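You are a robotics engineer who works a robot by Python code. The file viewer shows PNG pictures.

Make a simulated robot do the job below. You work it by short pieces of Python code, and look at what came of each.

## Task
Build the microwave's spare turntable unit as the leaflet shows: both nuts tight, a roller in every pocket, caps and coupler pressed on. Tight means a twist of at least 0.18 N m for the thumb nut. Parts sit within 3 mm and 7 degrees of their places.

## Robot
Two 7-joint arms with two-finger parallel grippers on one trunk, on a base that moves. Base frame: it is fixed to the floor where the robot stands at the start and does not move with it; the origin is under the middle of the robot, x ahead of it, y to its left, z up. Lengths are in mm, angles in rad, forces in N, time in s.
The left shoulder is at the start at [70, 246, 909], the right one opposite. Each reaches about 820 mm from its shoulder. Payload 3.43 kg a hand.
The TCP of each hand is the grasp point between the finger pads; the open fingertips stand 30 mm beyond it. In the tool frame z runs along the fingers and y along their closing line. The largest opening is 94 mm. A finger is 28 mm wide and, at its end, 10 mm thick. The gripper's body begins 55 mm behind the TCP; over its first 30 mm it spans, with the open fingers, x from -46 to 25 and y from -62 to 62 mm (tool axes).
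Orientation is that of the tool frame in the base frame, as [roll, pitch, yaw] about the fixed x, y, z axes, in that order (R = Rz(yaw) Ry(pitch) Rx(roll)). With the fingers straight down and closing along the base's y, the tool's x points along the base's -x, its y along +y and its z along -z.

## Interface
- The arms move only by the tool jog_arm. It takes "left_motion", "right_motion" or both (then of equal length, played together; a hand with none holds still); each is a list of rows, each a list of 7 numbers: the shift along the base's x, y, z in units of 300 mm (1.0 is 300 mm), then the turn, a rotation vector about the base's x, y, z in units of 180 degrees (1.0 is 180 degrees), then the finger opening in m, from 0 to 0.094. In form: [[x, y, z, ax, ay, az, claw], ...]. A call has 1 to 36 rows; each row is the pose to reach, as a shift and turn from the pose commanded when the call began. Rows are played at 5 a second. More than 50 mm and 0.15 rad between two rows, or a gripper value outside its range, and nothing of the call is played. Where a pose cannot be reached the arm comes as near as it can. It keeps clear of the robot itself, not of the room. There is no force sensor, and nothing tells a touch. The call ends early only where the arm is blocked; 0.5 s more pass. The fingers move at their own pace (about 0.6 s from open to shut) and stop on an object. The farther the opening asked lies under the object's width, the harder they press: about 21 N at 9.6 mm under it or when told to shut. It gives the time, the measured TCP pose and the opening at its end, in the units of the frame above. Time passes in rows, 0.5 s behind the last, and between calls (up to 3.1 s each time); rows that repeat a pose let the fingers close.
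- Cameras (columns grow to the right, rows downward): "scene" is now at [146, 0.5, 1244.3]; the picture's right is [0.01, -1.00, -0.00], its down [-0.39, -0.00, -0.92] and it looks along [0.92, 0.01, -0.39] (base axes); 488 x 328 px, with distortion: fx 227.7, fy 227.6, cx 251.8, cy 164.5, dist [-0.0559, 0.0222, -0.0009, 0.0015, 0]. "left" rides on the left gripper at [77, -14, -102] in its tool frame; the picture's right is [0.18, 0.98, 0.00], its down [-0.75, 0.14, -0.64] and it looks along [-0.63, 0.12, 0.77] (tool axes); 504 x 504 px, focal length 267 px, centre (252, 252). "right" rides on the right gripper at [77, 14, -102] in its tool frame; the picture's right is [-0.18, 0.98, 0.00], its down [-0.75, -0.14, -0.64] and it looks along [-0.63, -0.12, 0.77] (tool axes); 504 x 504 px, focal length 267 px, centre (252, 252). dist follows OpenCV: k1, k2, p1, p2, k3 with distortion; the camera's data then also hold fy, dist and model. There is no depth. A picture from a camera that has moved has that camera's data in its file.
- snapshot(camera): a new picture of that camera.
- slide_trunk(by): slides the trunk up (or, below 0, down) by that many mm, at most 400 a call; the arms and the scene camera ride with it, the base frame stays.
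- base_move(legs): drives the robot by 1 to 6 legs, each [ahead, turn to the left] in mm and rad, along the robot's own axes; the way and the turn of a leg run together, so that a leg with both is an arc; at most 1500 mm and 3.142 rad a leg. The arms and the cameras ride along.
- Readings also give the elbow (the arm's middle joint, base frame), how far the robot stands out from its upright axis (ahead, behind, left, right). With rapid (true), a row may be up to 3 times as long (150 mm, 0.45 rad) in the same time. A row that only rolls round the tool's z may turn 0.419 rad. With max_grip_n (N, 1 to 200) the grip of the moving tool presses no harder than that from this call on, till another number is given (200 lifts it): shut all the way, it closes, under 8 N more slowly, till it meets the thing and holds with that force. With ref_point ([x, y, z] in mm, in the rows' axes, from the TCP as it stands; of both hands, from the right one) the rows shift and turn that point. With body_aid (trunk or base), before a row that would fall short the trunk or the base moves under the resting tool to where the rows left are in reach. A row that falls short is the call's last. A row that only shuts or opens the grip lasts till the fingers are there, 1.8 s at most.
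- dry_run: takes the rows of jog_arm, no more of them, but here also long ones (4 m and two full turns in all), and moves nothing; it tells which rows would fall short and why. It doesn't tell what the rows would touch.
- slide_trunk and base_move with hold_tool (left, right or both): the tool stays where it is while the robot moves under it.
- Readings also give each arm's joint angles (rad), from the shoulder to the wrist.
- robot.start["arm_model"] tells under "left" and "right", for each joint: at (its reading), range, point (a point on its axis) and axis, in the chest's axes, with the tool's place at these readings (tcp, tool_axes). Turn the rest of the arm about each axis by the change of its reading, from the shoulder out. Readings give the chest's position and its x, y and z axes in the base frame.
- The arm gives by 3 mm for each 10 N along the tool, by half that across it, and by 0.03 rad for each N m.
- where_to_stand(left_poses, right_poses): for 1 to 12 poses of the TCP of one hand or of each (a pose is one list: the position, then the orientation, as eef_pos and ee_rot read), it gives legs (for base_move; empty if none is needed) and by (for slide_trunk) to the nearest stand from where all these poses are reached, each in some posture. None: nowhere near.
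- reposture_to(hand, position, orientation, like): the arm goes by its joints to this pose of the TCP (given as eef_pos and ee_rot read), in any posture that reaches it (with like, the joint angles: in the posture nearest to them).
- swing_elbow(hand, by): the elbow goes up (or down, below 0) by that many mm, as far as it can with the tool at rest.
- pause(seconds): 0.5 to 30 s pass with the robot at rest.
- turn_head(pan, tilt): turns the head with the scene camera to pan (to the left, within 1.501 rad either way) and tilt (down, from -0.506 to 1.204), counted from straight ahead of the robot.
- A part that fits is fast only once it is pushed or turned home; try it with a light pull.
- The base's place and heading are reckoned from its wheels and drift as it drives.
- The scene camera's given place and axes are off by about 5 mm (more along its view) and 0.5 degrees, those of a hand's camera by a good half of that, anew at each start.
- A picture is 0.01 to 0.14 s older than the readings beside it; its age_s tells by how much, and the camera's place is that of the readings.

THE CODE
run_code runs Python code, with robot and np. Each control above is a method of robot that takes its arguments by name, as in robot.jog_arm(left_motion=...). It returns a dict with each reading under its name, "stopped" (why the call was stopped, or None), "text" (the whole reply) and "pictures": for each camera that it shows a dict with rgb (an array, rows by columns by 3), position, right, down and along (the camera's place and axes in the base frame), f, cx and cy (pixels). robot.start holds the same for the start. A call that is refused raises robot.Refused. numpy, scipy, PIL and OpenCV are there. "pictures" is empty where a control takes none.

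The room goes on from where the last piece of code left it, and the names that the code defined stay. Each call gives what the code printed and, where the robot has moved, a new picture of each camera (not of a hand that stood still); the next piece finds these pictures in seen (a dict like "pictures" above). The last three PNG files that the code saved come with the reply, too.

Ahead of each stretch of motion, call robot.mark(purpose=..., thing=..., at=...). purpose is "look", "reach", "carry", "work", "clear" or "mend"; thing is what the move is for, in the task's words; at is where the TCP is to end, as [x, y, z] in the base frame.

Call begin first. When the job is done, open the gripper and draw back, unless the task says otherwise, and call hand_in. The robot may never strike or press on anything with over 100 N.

Request:
begin()

```text
The code runs in /workdir/runs/start0.
clock: 0.0
left_eef_pos: [481.3, 82.3, 1093.2]
left_ee_rot: [3.141, 0.001, 3.141]
left_width: 93.8
left_joint angles: [2.787, -0.065, 0.475, 0.969, 0.737, -2.306, 1.285]
left_elbow: [194.8, 214.6, 1168.2]
right_eef_pos: [394.9, -304.5, 1122.3]
right_ee_rot: [3.142, -0.001, -3.14]
right_width: 94.0
right_joint angles: [2.96, 0.703, 0.792, 1.374, 0.572, -2.847, 1.756]
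right_elbow: [132.6, -418.4, 1134.7]
trunk travel left (down, up): [-489.0, 351.0]
robot x, y, heading: [-2.7, -3.5, -0.003]
stands out: [537.0, 272.0, 309.0, 496.0]
chest position: [0.2, 0.7, 908.7]
chest axes: [[1.0, 0.0, -0.0001], [0.0, 1.0, 0.0001], [0.0001, -0.0001, 1.0]]
head pan, tilt: [0.007, 0.405]
at 0 s; pictures: scene, right, left
```

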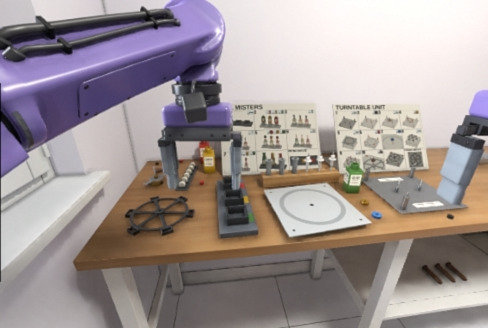

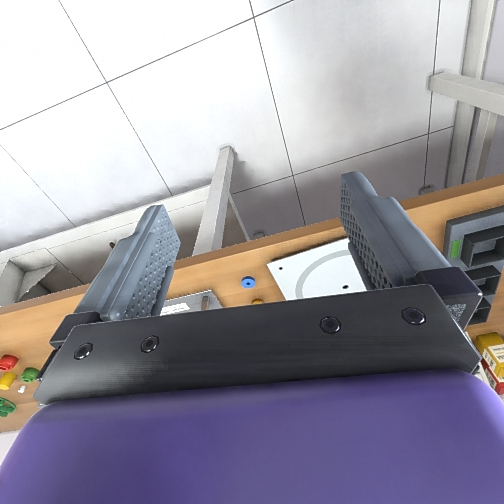

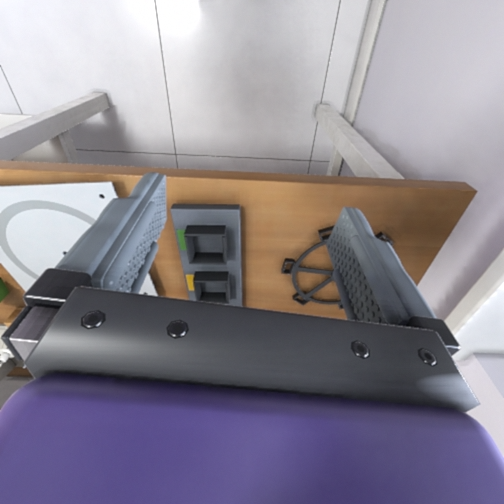

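```python
import numpy as np, cv2, json
from PIL import Image
st=robot.start
print(st.keys())
for k,v in st['pictures'].items():
    print(k,{a:(b if a!='rgb' else b.shape) for a,b in v.items()})
print(st['arm_model'])
def up(p,name,box=None,s=3):
    im=p['rgb'] if isinstance(p,dict) else p
    if box: im=im[box[1]:box[3],box[0]:box[2]]
    im=cv2.resize(im,None,fx=s,fy=s,interpolation=cv2.INTER_CUBIC)
    Image.fromarray(im).save(name)
up(st['pictures']['scene'],'a.png',s=3)
up(st['pictures']['scene'],'b.png',(320,90,488,240),s=7)
print([m for m in dir(robot) if not m.startswith('_')])
```

```text
dict_keys(['stopped', 'text', 'clock', 'left_eef_pos', 'left_ee_rot', 'left_width', 'left_joint angles', 'left_elbow', 'right_eef_pos', 'right_ee_rot', 'right_width', 'right_joint angles', 'right_elbow', 'trunk travel left (down, up)', 'robot x, y, heading', 'stands out', 'chest position', 'chest axes', 'head pan, tilt', 'pictures', 'arm_model'])
scene {'position': array([1.4600e+02, 5.0000e-01, 1.2443e+03]), 'right': array([ 6.4e-03, -1.0e+00, -1.0e-04]), 'down': array([-0.3939, -0.0024, -0.9191]), 'along': array([ 0.9191,  0.0059, -0.3939]), 'f': 227.7, 'cx': 251.8, 'cy': 164.5, 'fy': 227.6, 'dist': array([-0.0559,  0.0222, -0.0009,  0.0015,  0.    ]), 'model': 'radial', 'age_s': 0.042, 'rgb': (328, 488, 3)}
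right {'position': array([ 317.1, -290.5, 1224.5]), 'right': array([1.818e-01, 9.833e-01, 4.000e-04]), 'down': array([ 0.7535, -0.1395,  0.6424]), 'along': array([ 0.6318, -0.1165, -0.7664]), 'f': 267.4, 'cx': 252.0, 'cy': 252.0, 'age_s': 0.033, 'rgb': (504, 504, 3)}
left {'position': array([ 403.8,   66.1, 1193.9]), 'right': array([-1.843e-01,  9.829e-01, -7.000e-04]), 'down': array([0.7542, 0.1418, 0.6411]), 'along': array([ 0.6302,  0.1176, -0.7674]), 'f': 267.4, 'cx': 252.0, 'cy': 252.0, 'age_s': 0.024, 'rgb': (504, 504, 3)}
{'left': {'at': [2.78694, -0.06528, 0.47438, 0.96831, 0.73723, -2.30593, 1.28526], 'range': [[-1.15192, 2.96706], [-0.40143, 2.56563], [-2.56563, 2.56563], [0.03491, 2.51327], [-2.86234, 2.86234], [-2.86234, 2.86234], [-3.00197, 3.00197]], 'point': [[69.9, 177.2, 0.1], [69.9, 246.4, 0.0], [100.0, 240.7, 81.3], [194.6, 214.0, 261.0], [282.9, 175.9, 316.6], [481.9, 82.1, 374.1], [482.0, 82.1, 319.1]], 'axis': [[0.0, -1.0, 0.0001], [-0.9378, 0.0, 0.3471], [-0.3463, 0.0651, -0.9358], [0.4485, 0.8877, -0.1042], [-0.8752, 0.4124, -0.2529], [-0.8309, -0.2437, 0.5002], [-0.0001, 0.0002, 1.0]], 'slides': [False, False, False, False, False, False, False], 'tcp': [482.0, 82.1, 184.1], 'tool_axes': [[-1.0, 0.0, -0.0001], [0.0, 1.0, -0.0002], [0.0001, -0.0002, -1.0]]}, 'right': {'at': [2.96008, 0.70407, 0.79325, 1.37305, 0.57247, -2.84593, 1.75615], 'range': [[-1.15192, 2.96706], [-0.40143, 2.56563], [-2.56563, 2.56563], [0.03491, 2.51327], [-2.86234, 2.86234], [-2.86234, 2.86234], [-3.00197, 3.00197]], 'point': [[69.9, -177.0, 0.1], [69.9, -246.2, 0.1], [81.8, -302.4, 65.2], [132.6, -417.5, 226.9], [216.2, -396.1, 296.9], [394.8, -303.9, 403.3], [394.8, -303.8, 348.3]], 'axis': [[0.0, -1.0, 0.0001], [0.9836, 0.0, -0.1804], [0.1375, -0.6473, 0.7497], [-0.619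, 0.5348, 0.5752], [0.7852, 0.4055, 0.468], [0.8513, 0.1614, -0.4993], [0.0009, 0.0005, -1.0]], 'slides': [False, False, False, False, False, False, False], 'tcp': [394.9, -303.8, 213.3], 'tool_axes': [[-1.0, -0.0018, -0.0009], [-0.0018, 1.0, 0.0004], [0.0009, 0.0005, -1.0]]}}
['Refused', 'start']
at 0 s; pictures: a.png, b.png
```

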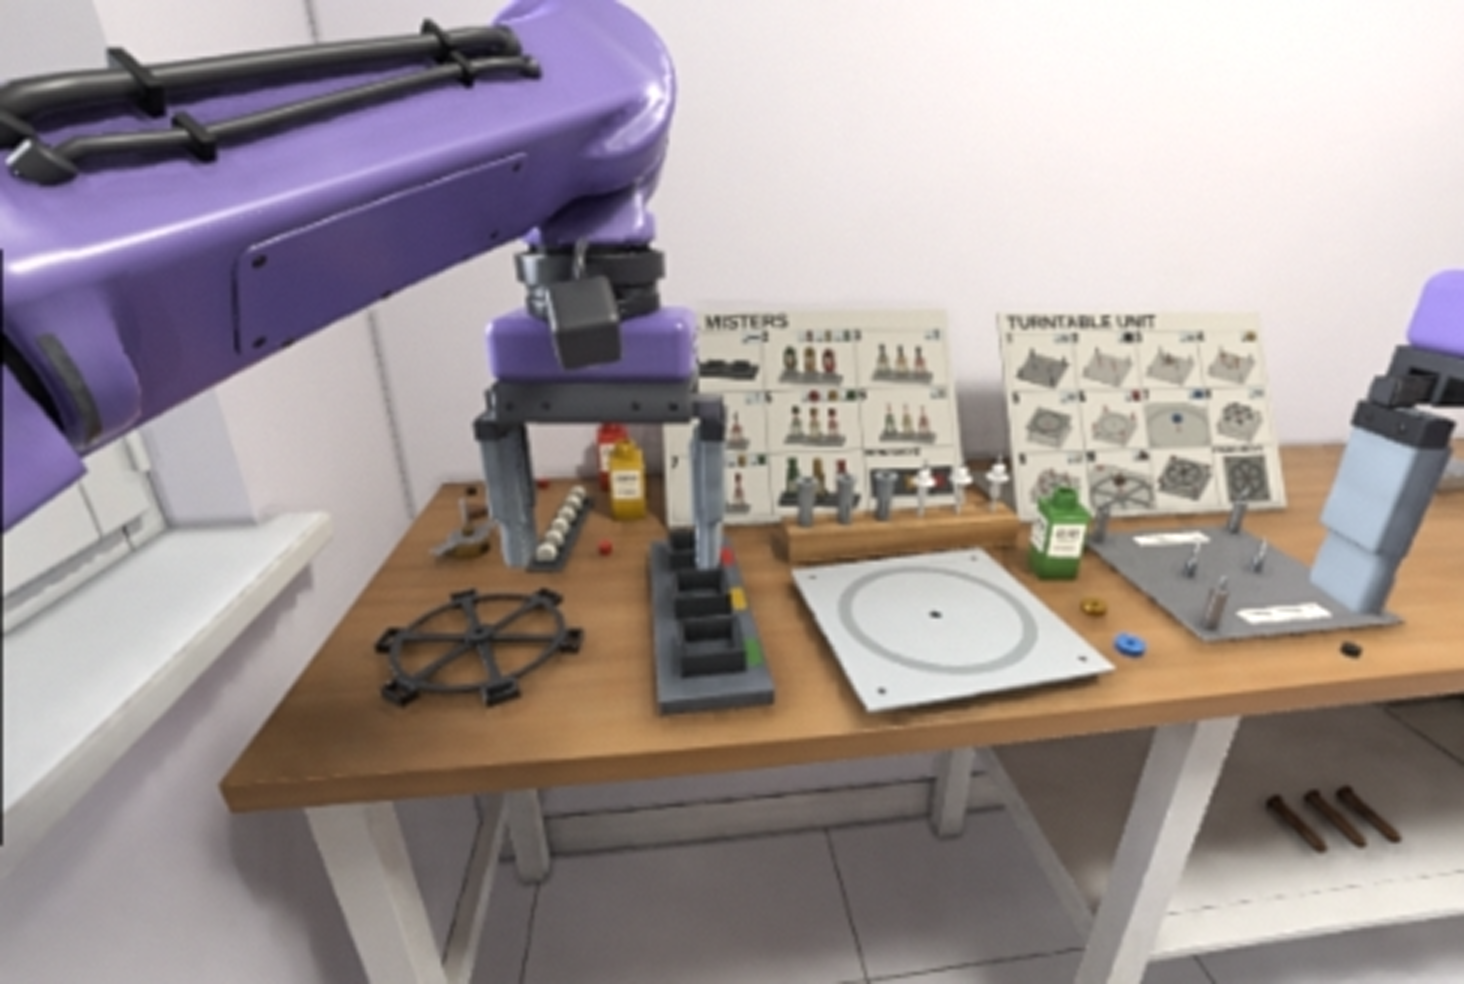

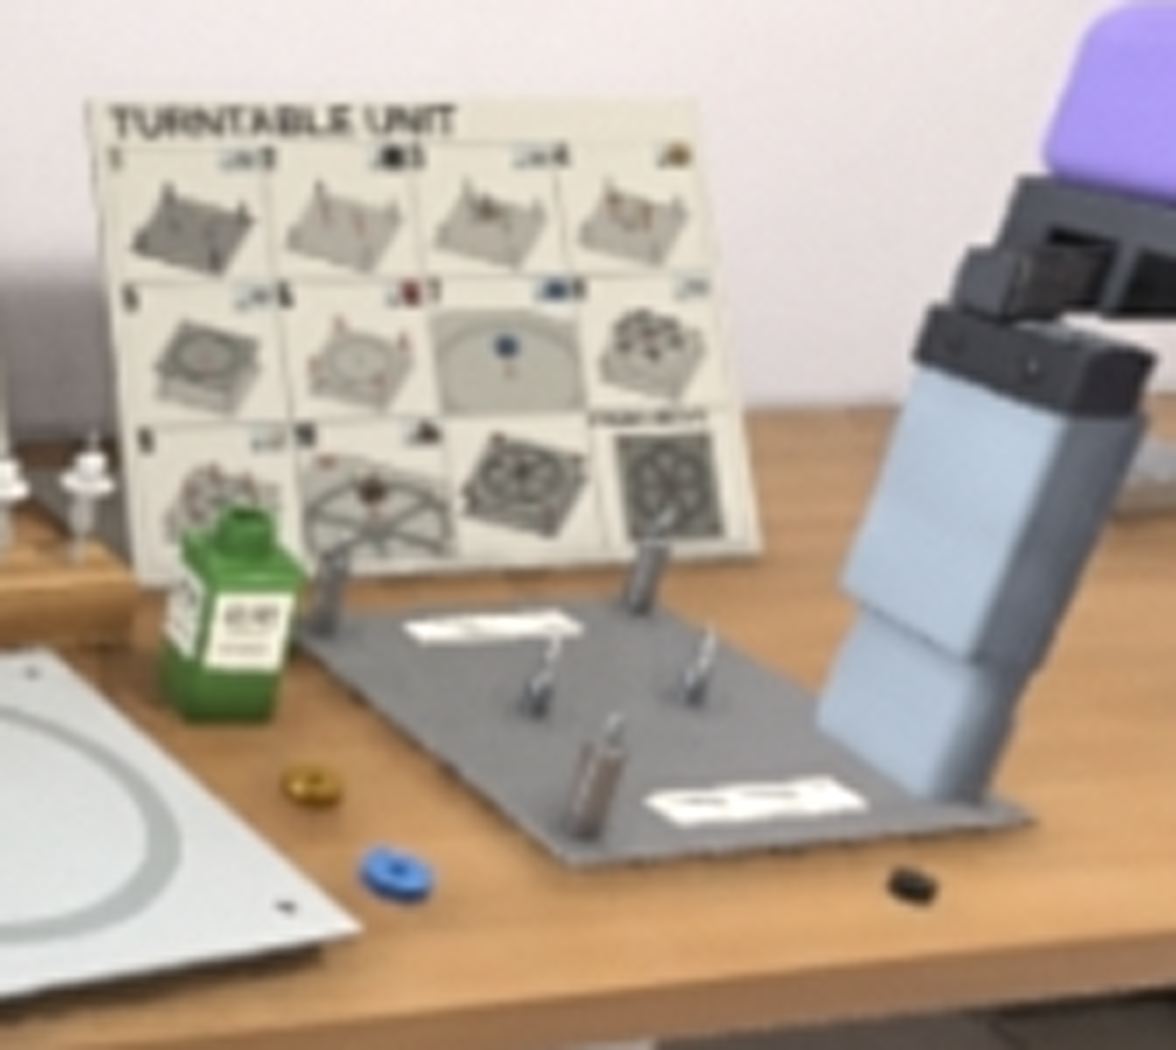

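```python
from scipy.spatial.transform import Rotation as Rot
def ray(c,u,v):
    if 'dist' in c and c['dist'] is not None:
        K=np.array([[c['f'],0,c['cx']],[0,c.get('fy',c['f']),c['cy']],[0,0,1.]])
        x,y=cv2.undistortPoints(np.array([[[u,v]]],float),K,np.array(c['dist'],float))[0,0]
    else:
        x=(u-c['cx'])/c['f']; y=(v-c['cy'])/c['f']
    d=x*np.array(c['right'])+y*np.array(c['down'])+np.array(c['along'])
    return np.array(c['position'],float),d/np.linalg.norm(d)
def onz(c,u,v,z):
    o,d=ray(c,u,v); return o+d*(z-o[2])/d[2]
def proj(c,P):
    P=np.atleast_2d(np.array(P,float))-np.array(c['position'])
    x=P@np.array(c['right']);y=P@np.array(c['down']);z=P@np.array(c['along'])
    x=x/z;y=y/z
    if 'dist' in c and c['dist'] is not None:
        k1,k2,p1,p2,k3=c['dist'];r2=x*x+y*y
        g=1+k1*r2+k2*r2**2+k3*r2**3
        x,y=x*g+2*p1*x*y+p2*(r2+2*x*x),y*g+p1*(r2+2*y*y)+2*p2*x*y
    return np.squeeze(np.stack([c['f']*x+c['cx'],c.get('fy',c['f'])*y+c['cy']],1))
def tri(obs):
    A=np.zeros((3,3));b=np.zeros(3);rs=[]
    for c,u,v in obs:
        o,d=ray(c,u,v);M=np.eye(3)-np.outer(d,d);A+=M;b+=M@o;rs.append((o,M))
    P=np.linalg.solve(A,b)
    return P,[round(float(np.linalg.norm(M@(P-o))),2) for o,M in rs]
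np.set_printoptions(precision=3,suppress=True,linewidth=160)
S0=st['pictures']['scene'];R0=st['pictures']['right'];L0=st['pictures']['left']
print(tri([(S0,1130/3-.33,645/3-.33),(R0,248,282)]))
print(tri([(S0,1113/3-.33,668/3-.33),(R0,266,263)]))
print(tri([(S0,868/3-.33,708/3-.33),(L0,112,181)]))
print(tri([(S0,935/3-.33,614/3-.33),(R0,345,287)]))
print(tri([(S0,221/3-.33,783/3-.33),(L0,476,189)]))
robot.mark(purpose="look",thing="turntable parts on the bench",at=[394.9,-304.5,1122.3])
r=robot.turn_head(pan=-0.75,tilt=0.55)
print(r['text'])
```

```text
(array([ 713.511, -372.637,  837.337]), [1.12, 1.12])
(array([ 656.761, -326.14 ,  850.999]), [0.24, 0.24])
(array([590.089, -87.957, 862.724]), [0.46, 0.46])
(array([ 743.681, -179.309,  855.954]), [1.49, 1.49])
(array([516.727, 409.816, 845.734]), [0.08, 0.08])
clock: 1.5
left_eef_pos: [481.3, 82.3, 1093.2]
left_ee_rot: [3.141, 0.001, 3.141]
left_width: 93.8
left_joint angles: [2.787, -0.065, 0.475, 0.969, 0.737, -2.306, 1.285]
left_elbow: [194.8, 214.6, 1168.2]
right_eef_pos: [394.9, -304.5, 1122.3]
right_ee_rot: [3.142, -0.001, -3.14]
right_width: 94.0
right_joint angles: [2.96, 0.703, 0.792, 1.374, 0.572, -2.847, 1.756]
right_elbow: [132.6, -418.4, 1134.7]
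trunk travel left (down, up): [-489.0, 351.0]
robot x, y, heading: [-2.7, -3.5, -0.003]
stands out: [537.0, 272.0, 309.0, 496.0]
chest position: [0.2, 0.7, 908.7]
chest axes: [[1.0, 0.0, -0.0001], [0.0, 1.0, 0.0001], [0.0001, -0.0001, 1.0]]
head pan, tilt: [-0.75, 0.55]
at 2 s; pictures: scene
```

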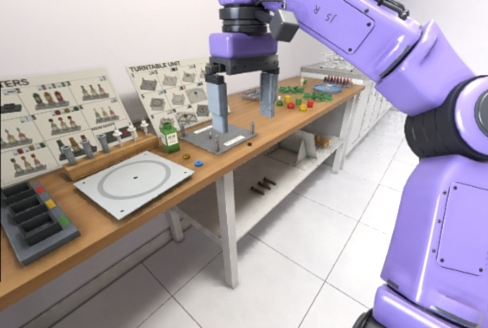

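```python
S1=seen['scene']
up(S1,'a.png',(120,40,400,200),s=5)
up(S0,'b.png',(120,130,260,240),s=9)
def ortho(c,x0,x1,y0,y1,z,s=1.0,name=None,grid=50):
    # picture: up = +x, left = +y
    W=int((y1-y0)*s);H=int((x1-x0)*s)
    yy,xx=np.meshgrid(y1-(np.arange(W)+.5)/s,x1-(np.arange(H)+.5)/s)
    P=np.stack([xx.ravel(),yy.ravel(),np.full(xx.size,z)],1)
    uv=proj(c,P).astype(np.float32)
    zz=(P-c['position'])@c['along']; uv[zz<20]=-100
    im=cv2.remap(c['rgb'],uv[:,0].reshape(H,W),uv[:,1].reshape(H,W),cv2.INTER_CUBIC)
    im=np.ascontiguousarray(im)
    if grid:
        for x in np.arange(np.ceil(x0/grid)*grid,x1,grid):
            r_=int((x1-x)*s);cv2.line(im,(0,r_),(8,r_),(255,0,0),1);cv2.putText(im,str(int(x)),(10,r_+4),0,.4,(255,0,0),1)
            for y in np.arange(np.ceil(y0/grid)*grid,y1,grid):
                cv2.circle(im,(int((y1-y)*s),r_),1,(255,0,0),-1)
        for y in np.arange(np.ceil(y0/grid)*grid,y1,grid):
            c_=int((y1-y)*s);cv2.line(im,(c_,0),(c_,8),(255,0,0),1);cv2.putText(im,str(int(y)),(c_-14,20),0,.4,(255,0,0),1)
    if name: Image.fromarray(im).save(name)
    return im
ortho(S0,450,1350,-900,500,845,1.0,'c.png',100);
```

```text
at 2 s; pictures: a.png, b.png, c.png
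```

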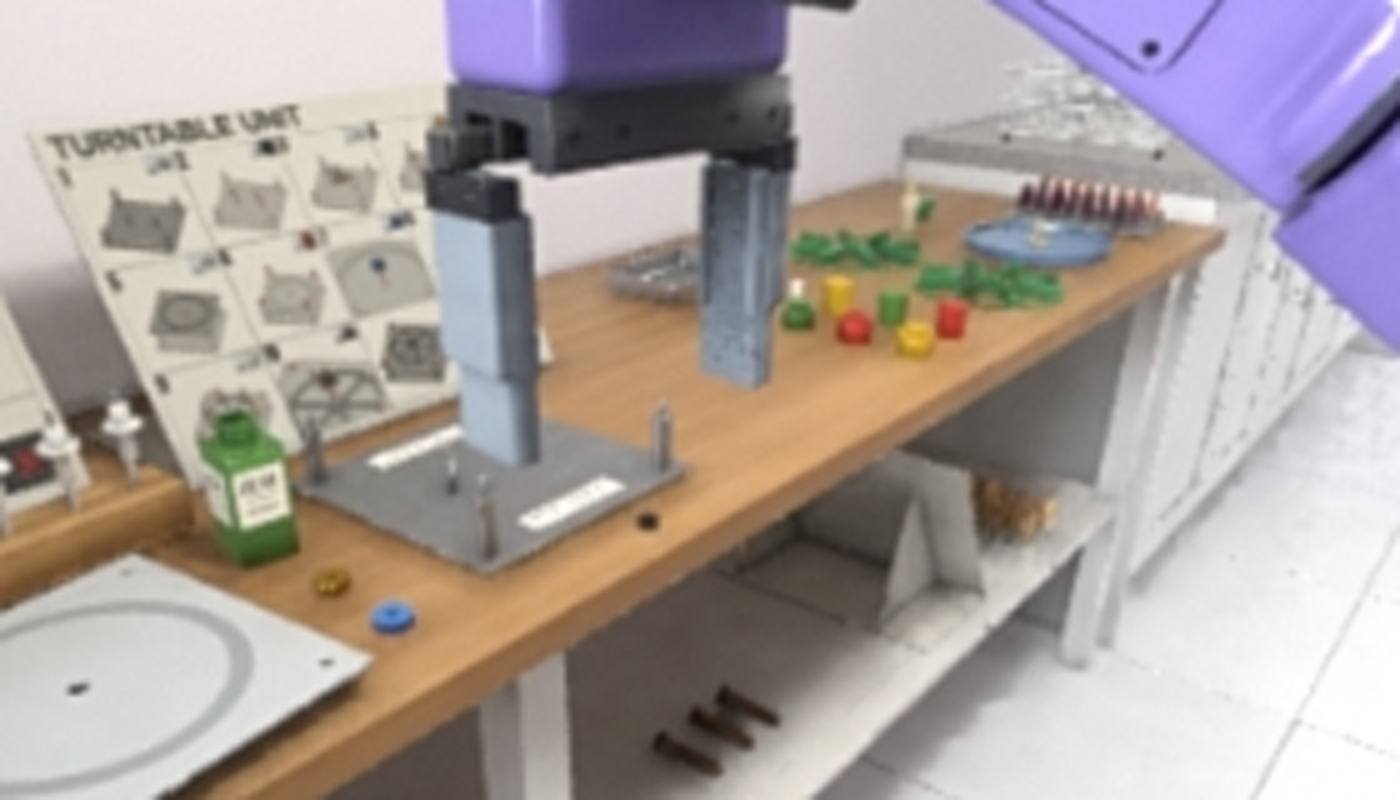

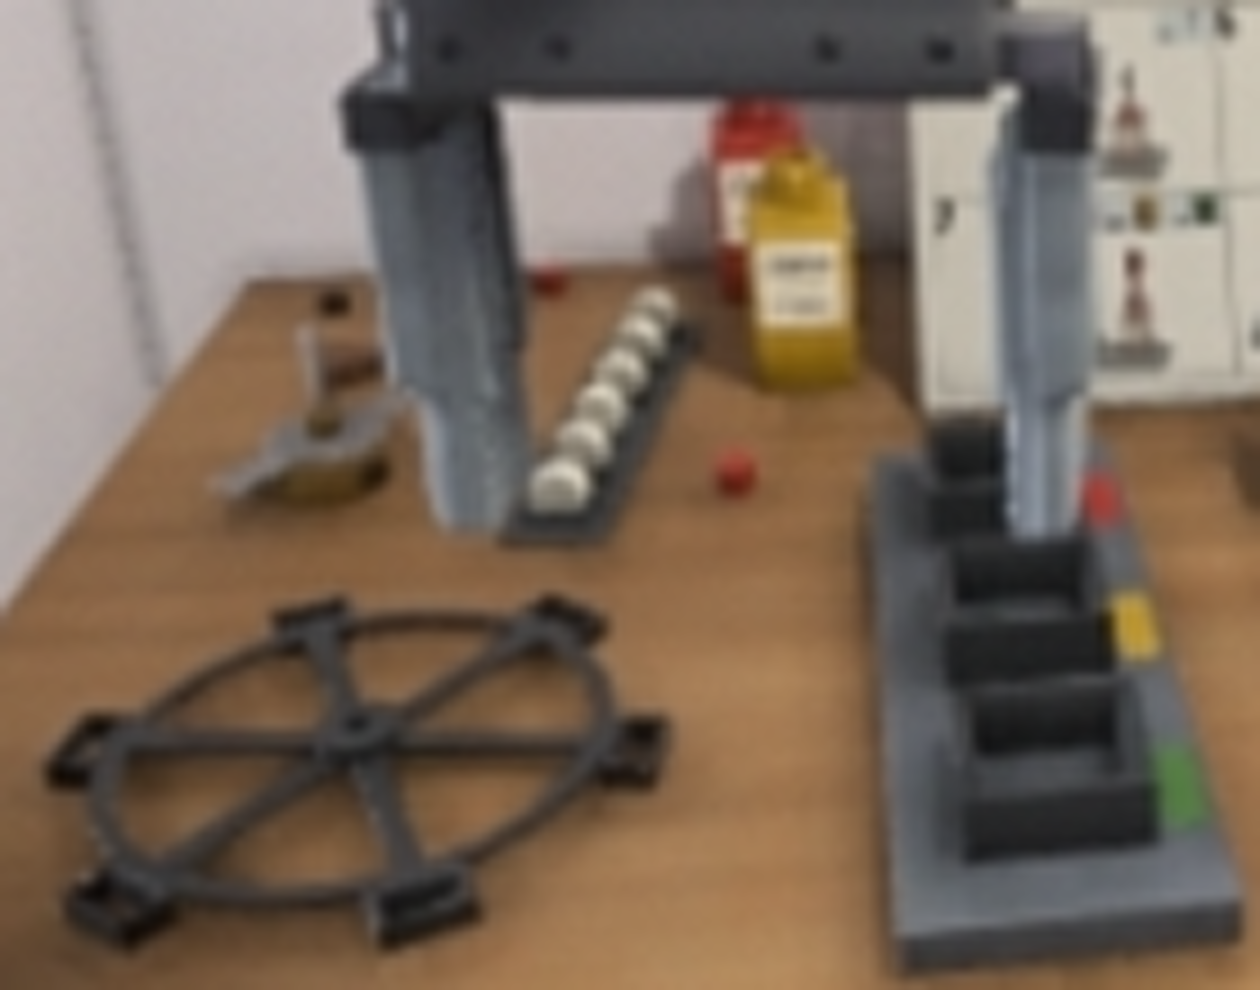

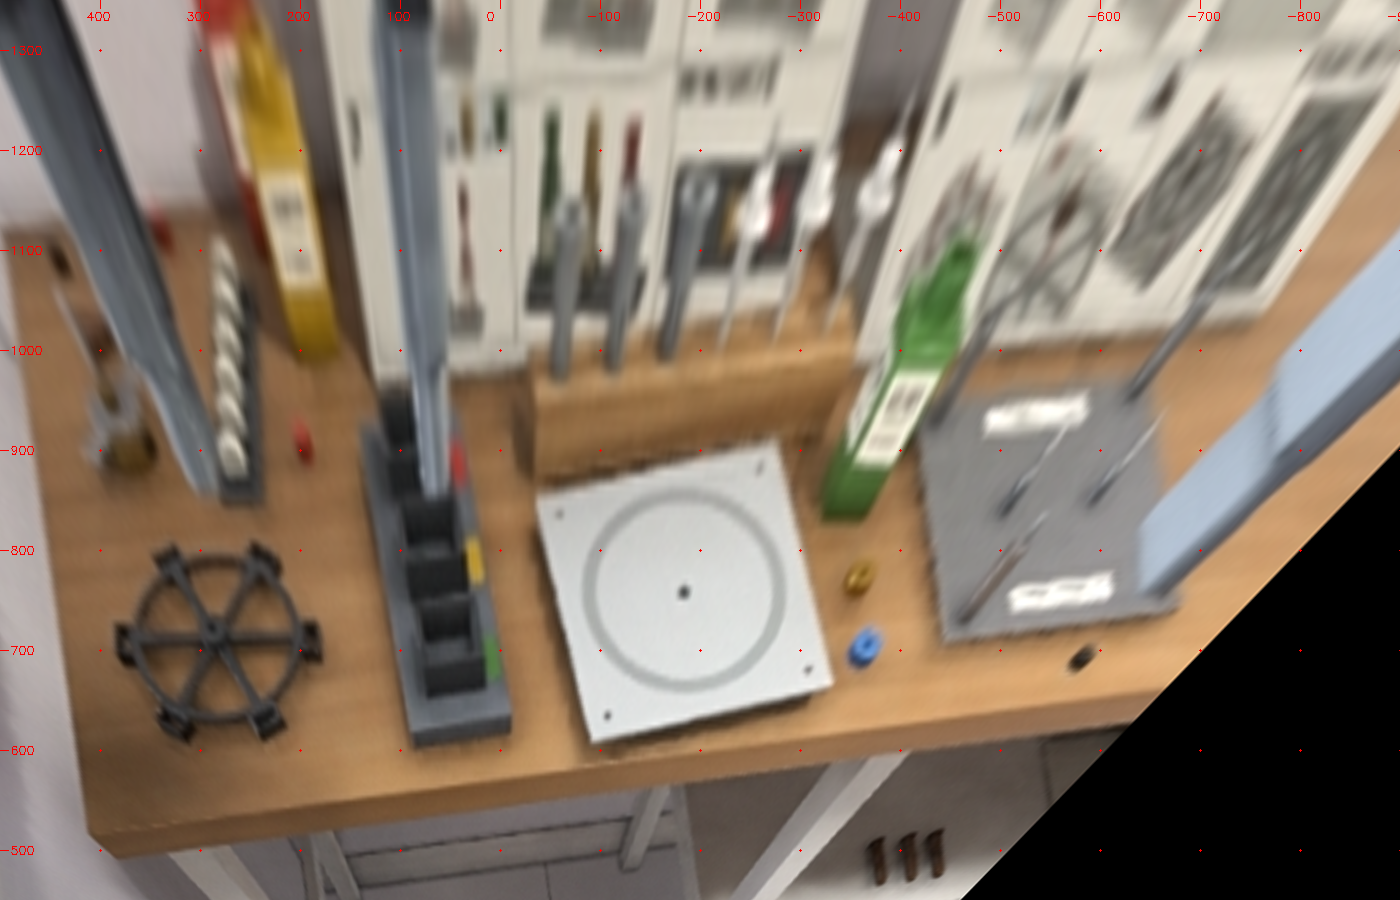

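```python
AM=st['arm_model']
def rotm(a,t): return Rot.from_rotvec(np.array(a)/np.linalg.norm(a)*t).as_matrix()
def _rod(a,t):
    K=np.array([[0,-a[2],a[1]],[a[2],0,-a[0]],[-a[1],a[0],0]]);return np.eye(3)+np.sin(t)*K+(1-np.cos(t))*K@K
MOD={h:dict(at=np.array(AM[h]['at']),pt=np.array(AM[h]['point']),ax=np.array(AM[h]['axis'])/np.linalg.norm(AM[h]['axis'],axis=1)[:,None],tcp=np.array(AM[h]['tcp']),R=np.array(AM[h]['tool_axes']).T,rng=np.array(AM[h]['range'])) for h in AM}
def fk(h,q,full=False):
    m=MOD[h];R=np.eye(3);t=np.zeros(3);pts=[];axs=[]
    for i in range(7):
        pts.append(R@m['pt'][i]+t);axs.append(R@m['ax'][i])
        Ri=_rod(m['ax'][i],q[i]-m['at'][i]);ti=m['pt'][i]-Ri@m['pt'][i]
        t=R@ti+t;R=R@Ri
    if full: return R@m['tcp']+t,R@m['R'],np.array(pts),np.array(axs)
    return R@m['tcp']+t,R@m['R']
def eul(R): return Rot.from_matrix(R).as_euler('xyz')
def Rof(e): return Rot.from_euler('xyz',e).as_matrix()
def Rz(a): return _rod([0,0,1],a)
def Ry(a): return _rod([0,1,0],a)
def Rx(a): return _rod([1,0,0],a)
DOWN=np.diag([-1.,1,-1])
def Rd(yaw,tilt=0.): return Rz(yaw)@Ry(-tilt)@DOWN   # tilt>0: fingers lean forward (away from camera side)
for h in ('left','right'):
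    p,R,pts,axs=fk(h,np.zeros(7),True);print(h,p,R,pts,axs,sep='\n')
def pose(p,R): return list(map(float,p))+list(map(float,eul(R)))
for nm,L,Rr in [('far spacer',[pose([1085,440,880],Rd(0.4))],None),('far cap',[pose([1110,340,880],Rd(0.3))],None),('assembly R',None,[pose([830,-545,900],Rd(0))]),
   ('rollers+asm',[pose([1040,262,890],Rd(0.3)),pose([830,-640,930],Rd(-0.5))],None),('both',[pose([830,-480,930],Rd(-0.5))],[pose([830,-640,930],Rd(0))])]:
    try:
        kw={}
        if L: kw['left_poses']=L
        if Rr: kw['right_poses']=Rr
        print(nm,robot.where_to_stand(**kw)['text'])
    except Exception as e: print(nm,e)
up(S1,'a.png',s=3)
```

```text
left
[  69.973  246.434 -813.818]
[[-1.  0.  0.]
 [ 0.  1.  0.]
 [-0.  0. -1.]]
[[  69.9    177.2      0.1  ]
 [  69.868  246.4      0.18 ]
 [  69.874  246.351  -86.7  ]
 [  40.292  246.338 -289.38 ]
 [  69.962  246.315 -396.429]
 [  69.969  246.304 -623.818]
 [  69.986  246.401 -678.818]]
[[ 0.    -1.     0.   ]
 [ 1.    -0.     0.   ]
 [-0.     0.     1.   ]
 [ 0.     1.    -0.   ]
 [-0.    -0.     1.   ]
 [-0.    -0.866  0.5  ]
 [-0.    -0.     1.   ]]
right
[  70.096 -246.389 -813.933]
[[-1.  0.  0.]
 [ 0.  1. -0.]
 [-0. -0. -1.]]
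[[  69.9   -177.       0.1  ]
 [  69.899 -246.2      0.114]
 [  69.948 -246.215  -86.708]
 [  40.309 -246.231 -289.432]
 [  69.985 -246.283 -396.513]
 [  70.006 -246.352 -623.933]
 [  70.095 -246.318 -678.933]]
[[ 0.    -1.     0.   ]
 [-1.     0.    -0.   ]
 [ 0.    -0.    -1.   ]
 [-0.     1.    -0.   ]
 [ 0.    -0.    -1.   ]
 [-0.    -0.866 -0.5  ]
 [ 0.    -0.    -1.   ]]
far spacer legs: [[600.0, 0.0]]
by: 200.0
far cap legs: [[600.0, 0.0]]
by: 200.0
assembly R legs: [[0.0, -0.644], [375.0, 0.0], [0.0, 0.644]]
by: 0.0
rollers+asm legs: [[0.0, -0.464], [503.1, 0.0], [0.0, -0.583]]
by: 200.0
both legs: [[0.0, -0.876], [585.8, 0.0], [0.0, 0.876]]
by: 100.0
at 2 s; pictures: scene, a.png
```

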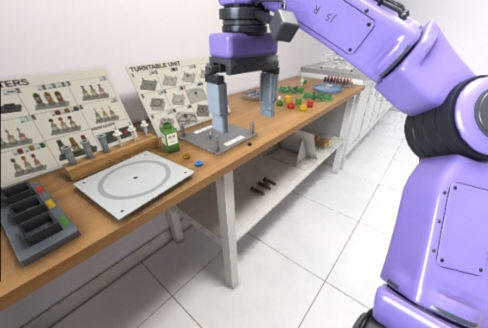

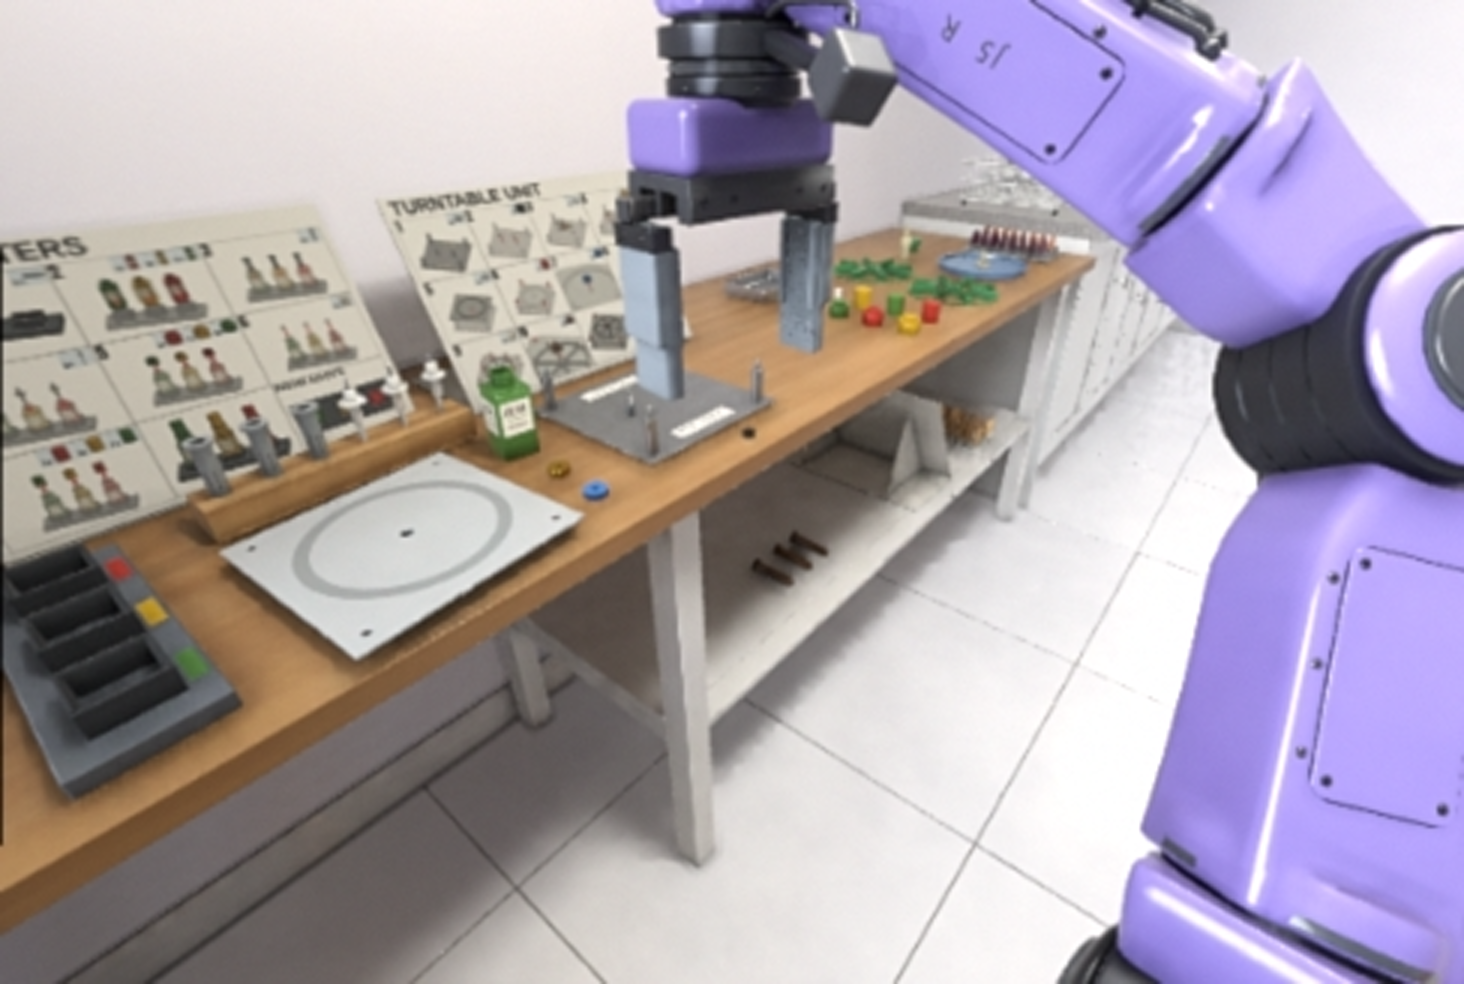

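```python
robot.mark(purpose="look",thing="floor between robot and bench",at=[394.9,-304.5,1122.3])
r=robot.turn_head(pan=0.0,tilt=1.15)
S2=robot.snapshot(camera='scene')['pictures']['scene']
print({a:b for a,b in S2.items() if a!='rgb'})
up(S2,'a.png',s=3)
print(onz(S1,702/3,865/3,0),onz(S1,1010/3,520/3,0))
```

```text
{'position': array([ 111.2,   -0.1, 1183. ]), 'right': array([-0., -1., -0.]), 'down': array([-0.913,  0.   , -0.408]), 'along': array([ 0.408, -0.   , -0.913]), 'f': 227.7, 'cx': 251.8, 'cy': 164.5, 'fy': 227.6, 'dist': array([-0.056,  0.022, -0.001,  0.002,  0.   ]), 'model': 'radial', 'age_s': 0.052}
[ 695.44  -466.629    0.   ] [  899.067 -1926.867     0.   ]
at 3 s; pictures: scene, a.png
```

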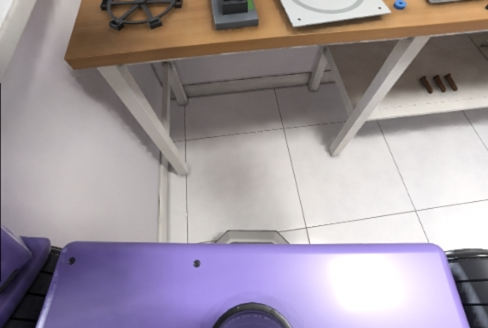

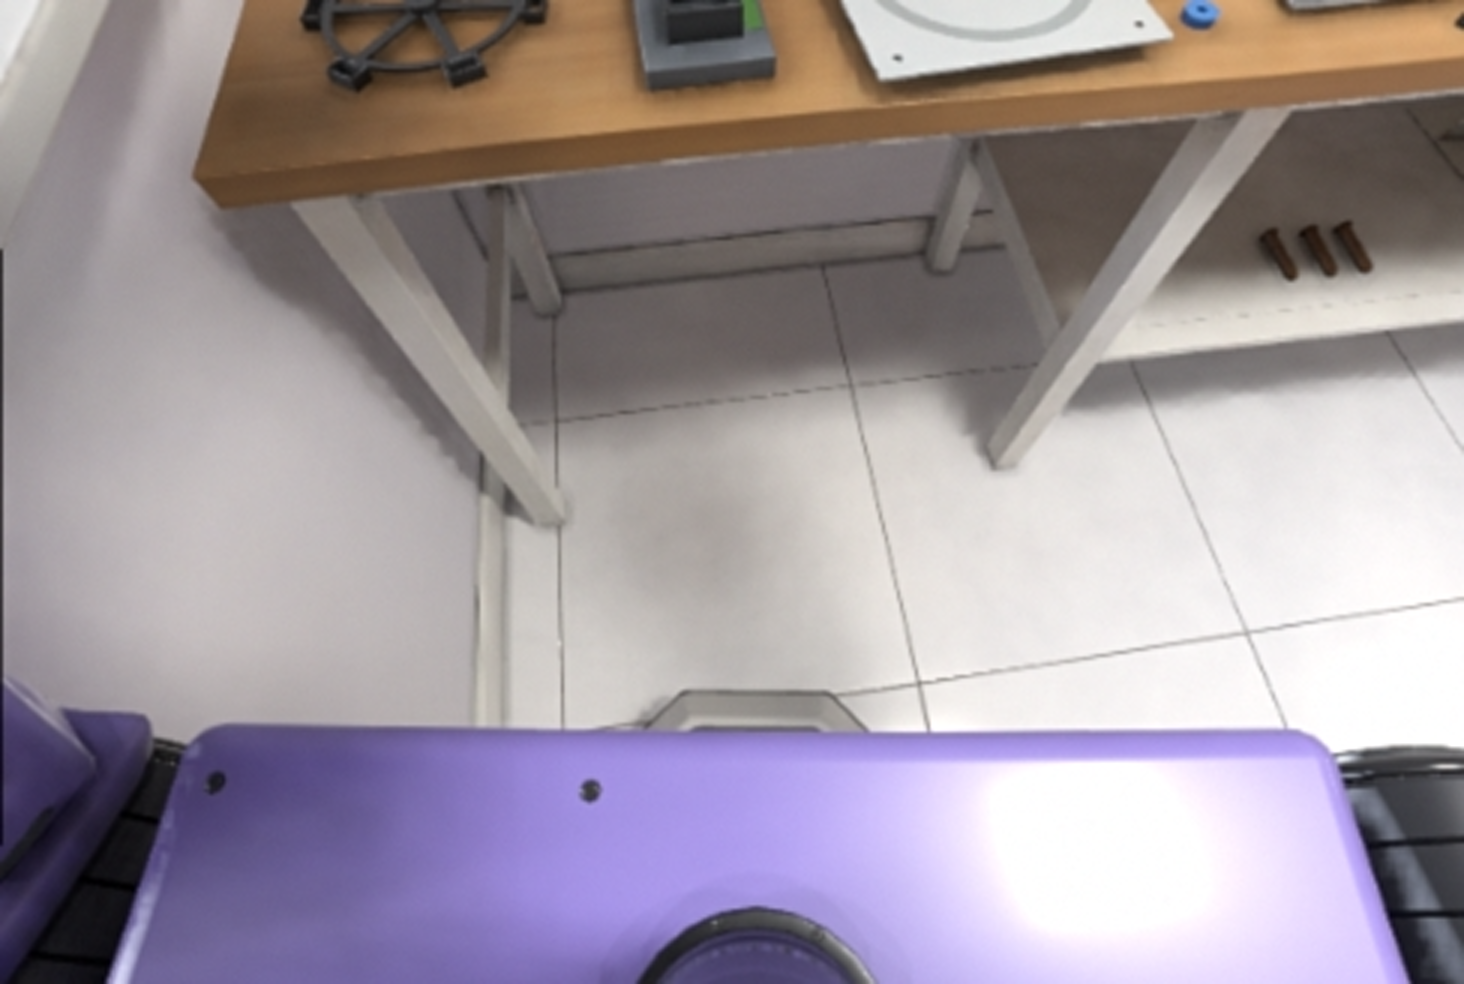

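```python
def o3(c,u,v,z,s=3): return onz(c,(u+.5)/s-.5,(v+.5)/s-.5,z)
for z in (0,100,200,300): print('nose',z,o3(S2,685,690,z),o3(S2,828,692,z),o3(S2,645,728,z),o3(S2,868,728,z))
print('legs',o3(S2,535,525,0),o3(S2,566,522,0),o3(S2,997,468,0),o3(S2,1015,466,0))
print('wall',o3(S2,503,720,0),o3(S2,505,520,0))
print('chest',o3(S2,750,728,980),o3(S2,200,735,980),o3(S2,1320,735,980))
f3=lambda u,v:((u+.5)/3-.5,(v+.5)/3-.5)
print('corner',tri([(S0,*f3(221,783)),(L0,476,189),(S2,*f3(194,178))]))
print('corner low',tri([(S0,*f3(231,810)),(S2,*f3(219,208))]))
for z in (845,):
    print(o3(S2,194,178,z),o3(S2,1440,60,z),o3(S1,1092,256,z),o3(S1,5,880,z))
print('tiles',o3(S2,557,421,0),o3(S2,852,385,0),o3(S2,920,683,0),o3(S2,1247,632,0))
up(S2,'a.png',(270,0,420,50),s=9)
up(S0,'b.png',(255,170,385,250),s=10)
up(L0,'c.png',(0,150,200,330),s=6)
```

```text
nose 0 [277.924 120.785   0.   ] [ 274.721 -120.756    0.   ] [215.806 184.899   0.   ] [ 216.028 -184.681    0.   ]
nose 100 [263.831 110.566 100.   ] [ 260.898 -110.557  100.   ] [206.964 169.261 100.   ] [ 207.167 -169.078  100.   ]
nose 200 [249.738 100.348 200.   ] [ 247.076 -100.358  200.   ] [198.121 153.623 200.   ] [ 198.306 -153.475  200.   ]
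nose 300 [235.644  90.129 300.   ] [233.253 -90.158 300.   ] [189.279 137.984 300.   ] [ 189.444 -137.872  300.   ]
legs [577.633 414.575   0.   ] [583.78  356.595   0.   ] [ 696.183 -467.109    0.   ] [ 700.533 -503.153    0.   ]
wall [226.377 424.576   0.   ] [587.624 473.111   0.   ]
chest [129.26   1.76 980.  ] [125.484 161.429 980.   ] [ 125.69  -162.446  980.   ]
corner (array([518.852, 412.836, 840.519]), [2.09, 1.76, 3.23])
corner low (array([542.984, 438.833, 787.581]), [1.04, 1.04])
[510.033 402.548 845.   ] [ 637.311 -538.886  845.   ] [  851.532 -1941.23    845.   ] [562.505 111.549 845.   ]
tiles [801.761 399.803   0.   ] [ 885.722 -195.97     0.   ] [ 288.925 -277.803    0.   ] [ 371.224 -871.166    0.   ]
at 3 s; pictures: a.png, b.png, c.png
```

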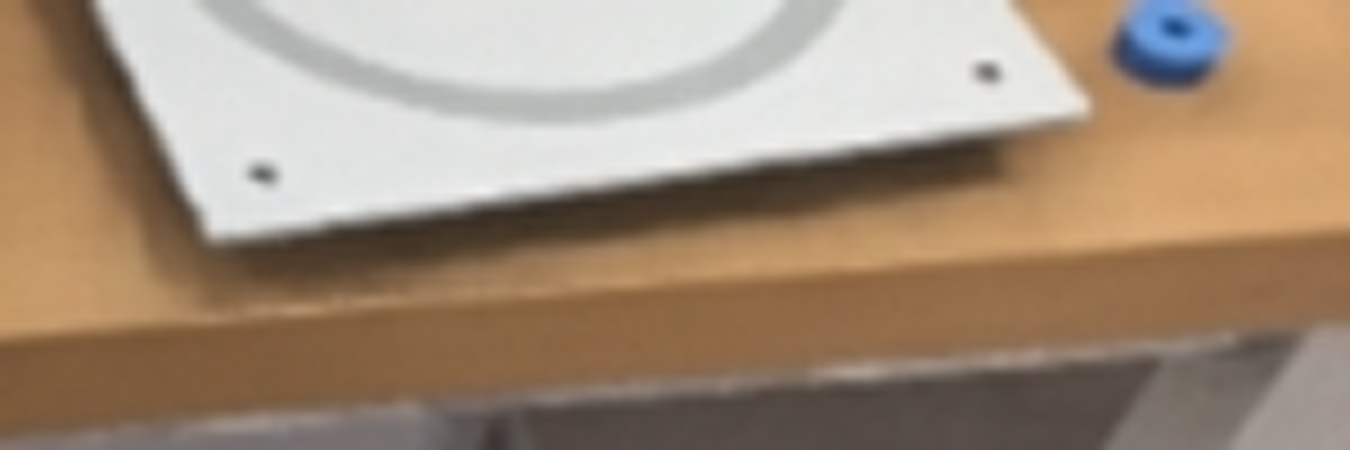

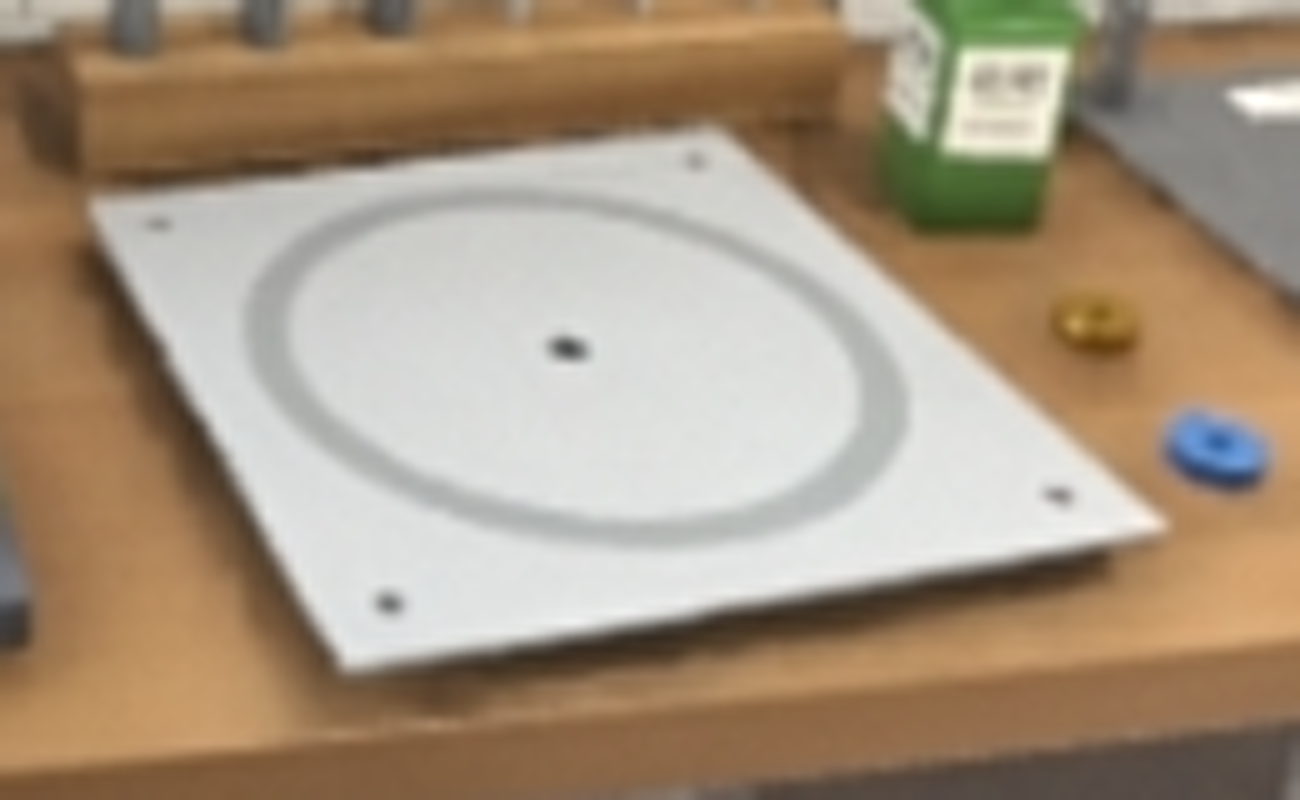

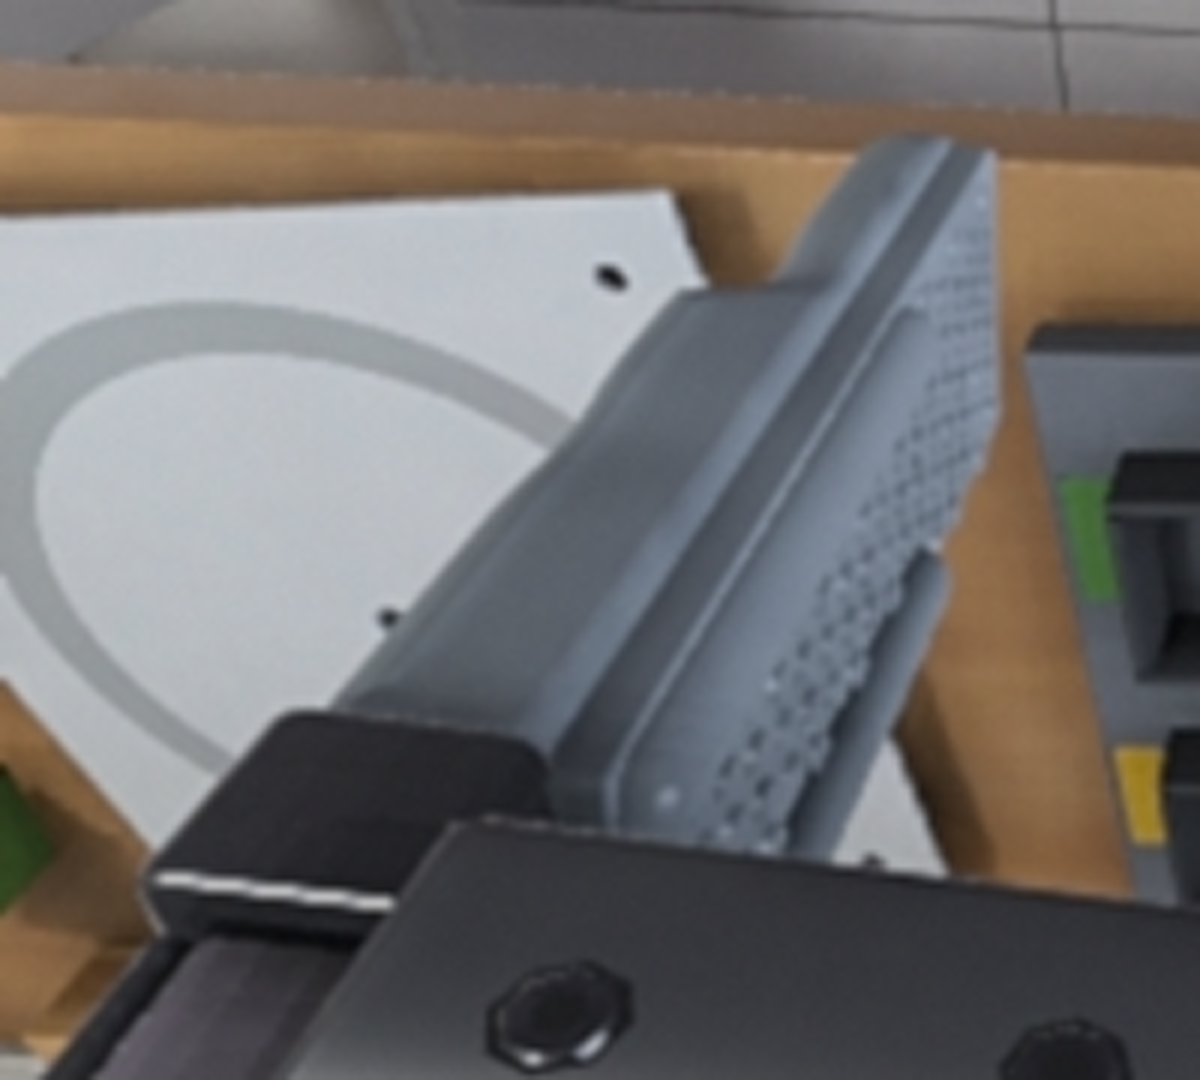

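```python
CUR=dict(r)
def cur(h,rr=None):
    rr=rr or CUR
    return np.array(rr[h+'_eef_pos'],float),Rof(rr[h+'_ee_rot'])
def row(p0,R0,p,R,w):
    return list(map(float,(np.array(p)-p0)/300))+list(map(float,Rot.from_matrix(R@R0.T).as_rotvec()/np.pi))+[float(w)/1000]
def dry(h,wps):
    p0,R0=cur(h)
    return robot.dry_run(**{h+'_motion':[row(p0,R0,p,R,50) for p,R in wps]})
for z in (700,550):
    wps=[([380,-200,z+100],Rd(0.5)),([330,-100,z],Rd(1.5))]+[([x,0,z],Rd(1.57)) for x in (300,260,230,200,180,160,140,120,100)]
    d=dry('right',wps);print(d['text']);print()
print(d.keys())
```

```text
right hand would fall short: row 7, 8, 9, 10, 11 (row 7: the arm would meet the robot's body; short by 15.0 mm and 0.0 rad; the last pose is in reach with the trunk moved by 200.0 mm; with body_aid the robot looks for a place from which the rows are in reach)

right hand would fall short: row 8, 9, 10, 11 (row 8: the arm would meet the robot's body; short by 22.0 mm and 0.0 rad; the last pose is in reach with the trunk moved by 50.0 mm; with body_aid the robot looks for a place from which the rows are in reach)

dict_keys(['stopped', 'text', 'right hand would fall short', 'pictures'])
at 3 s; pictures: scene
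```

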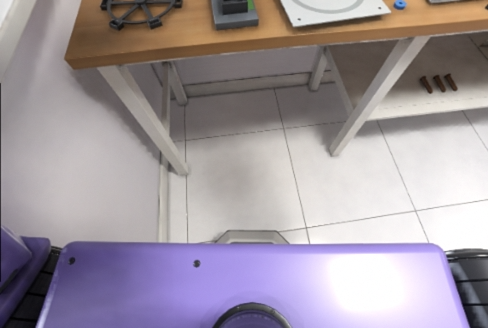

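```python
TH=0.139;T0=np.array([515,408.]);TU=np.array([np.cos(TH),np.sin(TH)]);TW=np.array([-np.sin(TH),np.cos(TH)])
def tb(u,w): return T0+u*TU+w*TW
C=tb(-155,-570);hd=TH-np.radians(45)
x0,y0,h0=r['robot x, y, heading']
d=C-[x0,y0];ch=np.arctan2(d[1],d[0]);L=np.linalg.norm(d)
a2=2*(hd-ch);a1=hd-a2-h0;arc=L*(a2/2)/np.sin(a2/2)
print(C,hd,a1,a2,arc)
robot.mark(purpose="reach",thing="turntable parts on the bench",at=[870,-400,1303])
r=robot.slide_trunk(by=210)
r=robot.base_move(legs=[[0,float(a1)],[float(arc),float(a2)]])
print(r['stopped'])
r=robot.turn_head(pan=0.0,tilt=0.8)
print(r['text']);CUR=dict(r)
S3=robot.snapshot(camera='scene')['pictures']['scene'];up(S3,'a.png',s=3)
```

```text
[ 440.47  -177.978] -0.6463981633974483 -0.10073680708835575 -0.5426613563090925 482.1742255811782
None
clock: 11.5
left_eef_pos: [862.4, -387.0, 1301.8]
left_ee_rot: [-3.142, 0.0, 2.494]
left_width: 93.8
left_joint angles: [2.786, -0.065, 0.476, 0.963, 0.74, -2.313, 1.29]
left_elbow: [711.5, -111.9, 1377.8]
right_eef_pos: [558.9, -642.5, 1331.0]
right_ee_rot: [-3.141, 0.001, 2.495]
right_width: 94.0
right_joint angles: [2.962, 0.7, 0.789, 1.368, 0.578, -2.848, 1.756]
right_elbow: [280.2, -574.1, 1348.2]
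trunk travel left (down, up): [-698.0, 142.0]
robot x, y, heading: [426.9, -160.4, -0.647]
stands out: [537.0, 272.0, 309.0, 495.0]
chest position: [428.1, -162.0, 1118.3]
chest axes: [[0.7976, -0.6032, -0.0001], [0.6032, 0.7976, 0.0001], [0.0, -0.0002, 1.0]]
head pan, tilt: [0.0, 0.801]
at 12 s; pictures: scene, right, left, a.png
```

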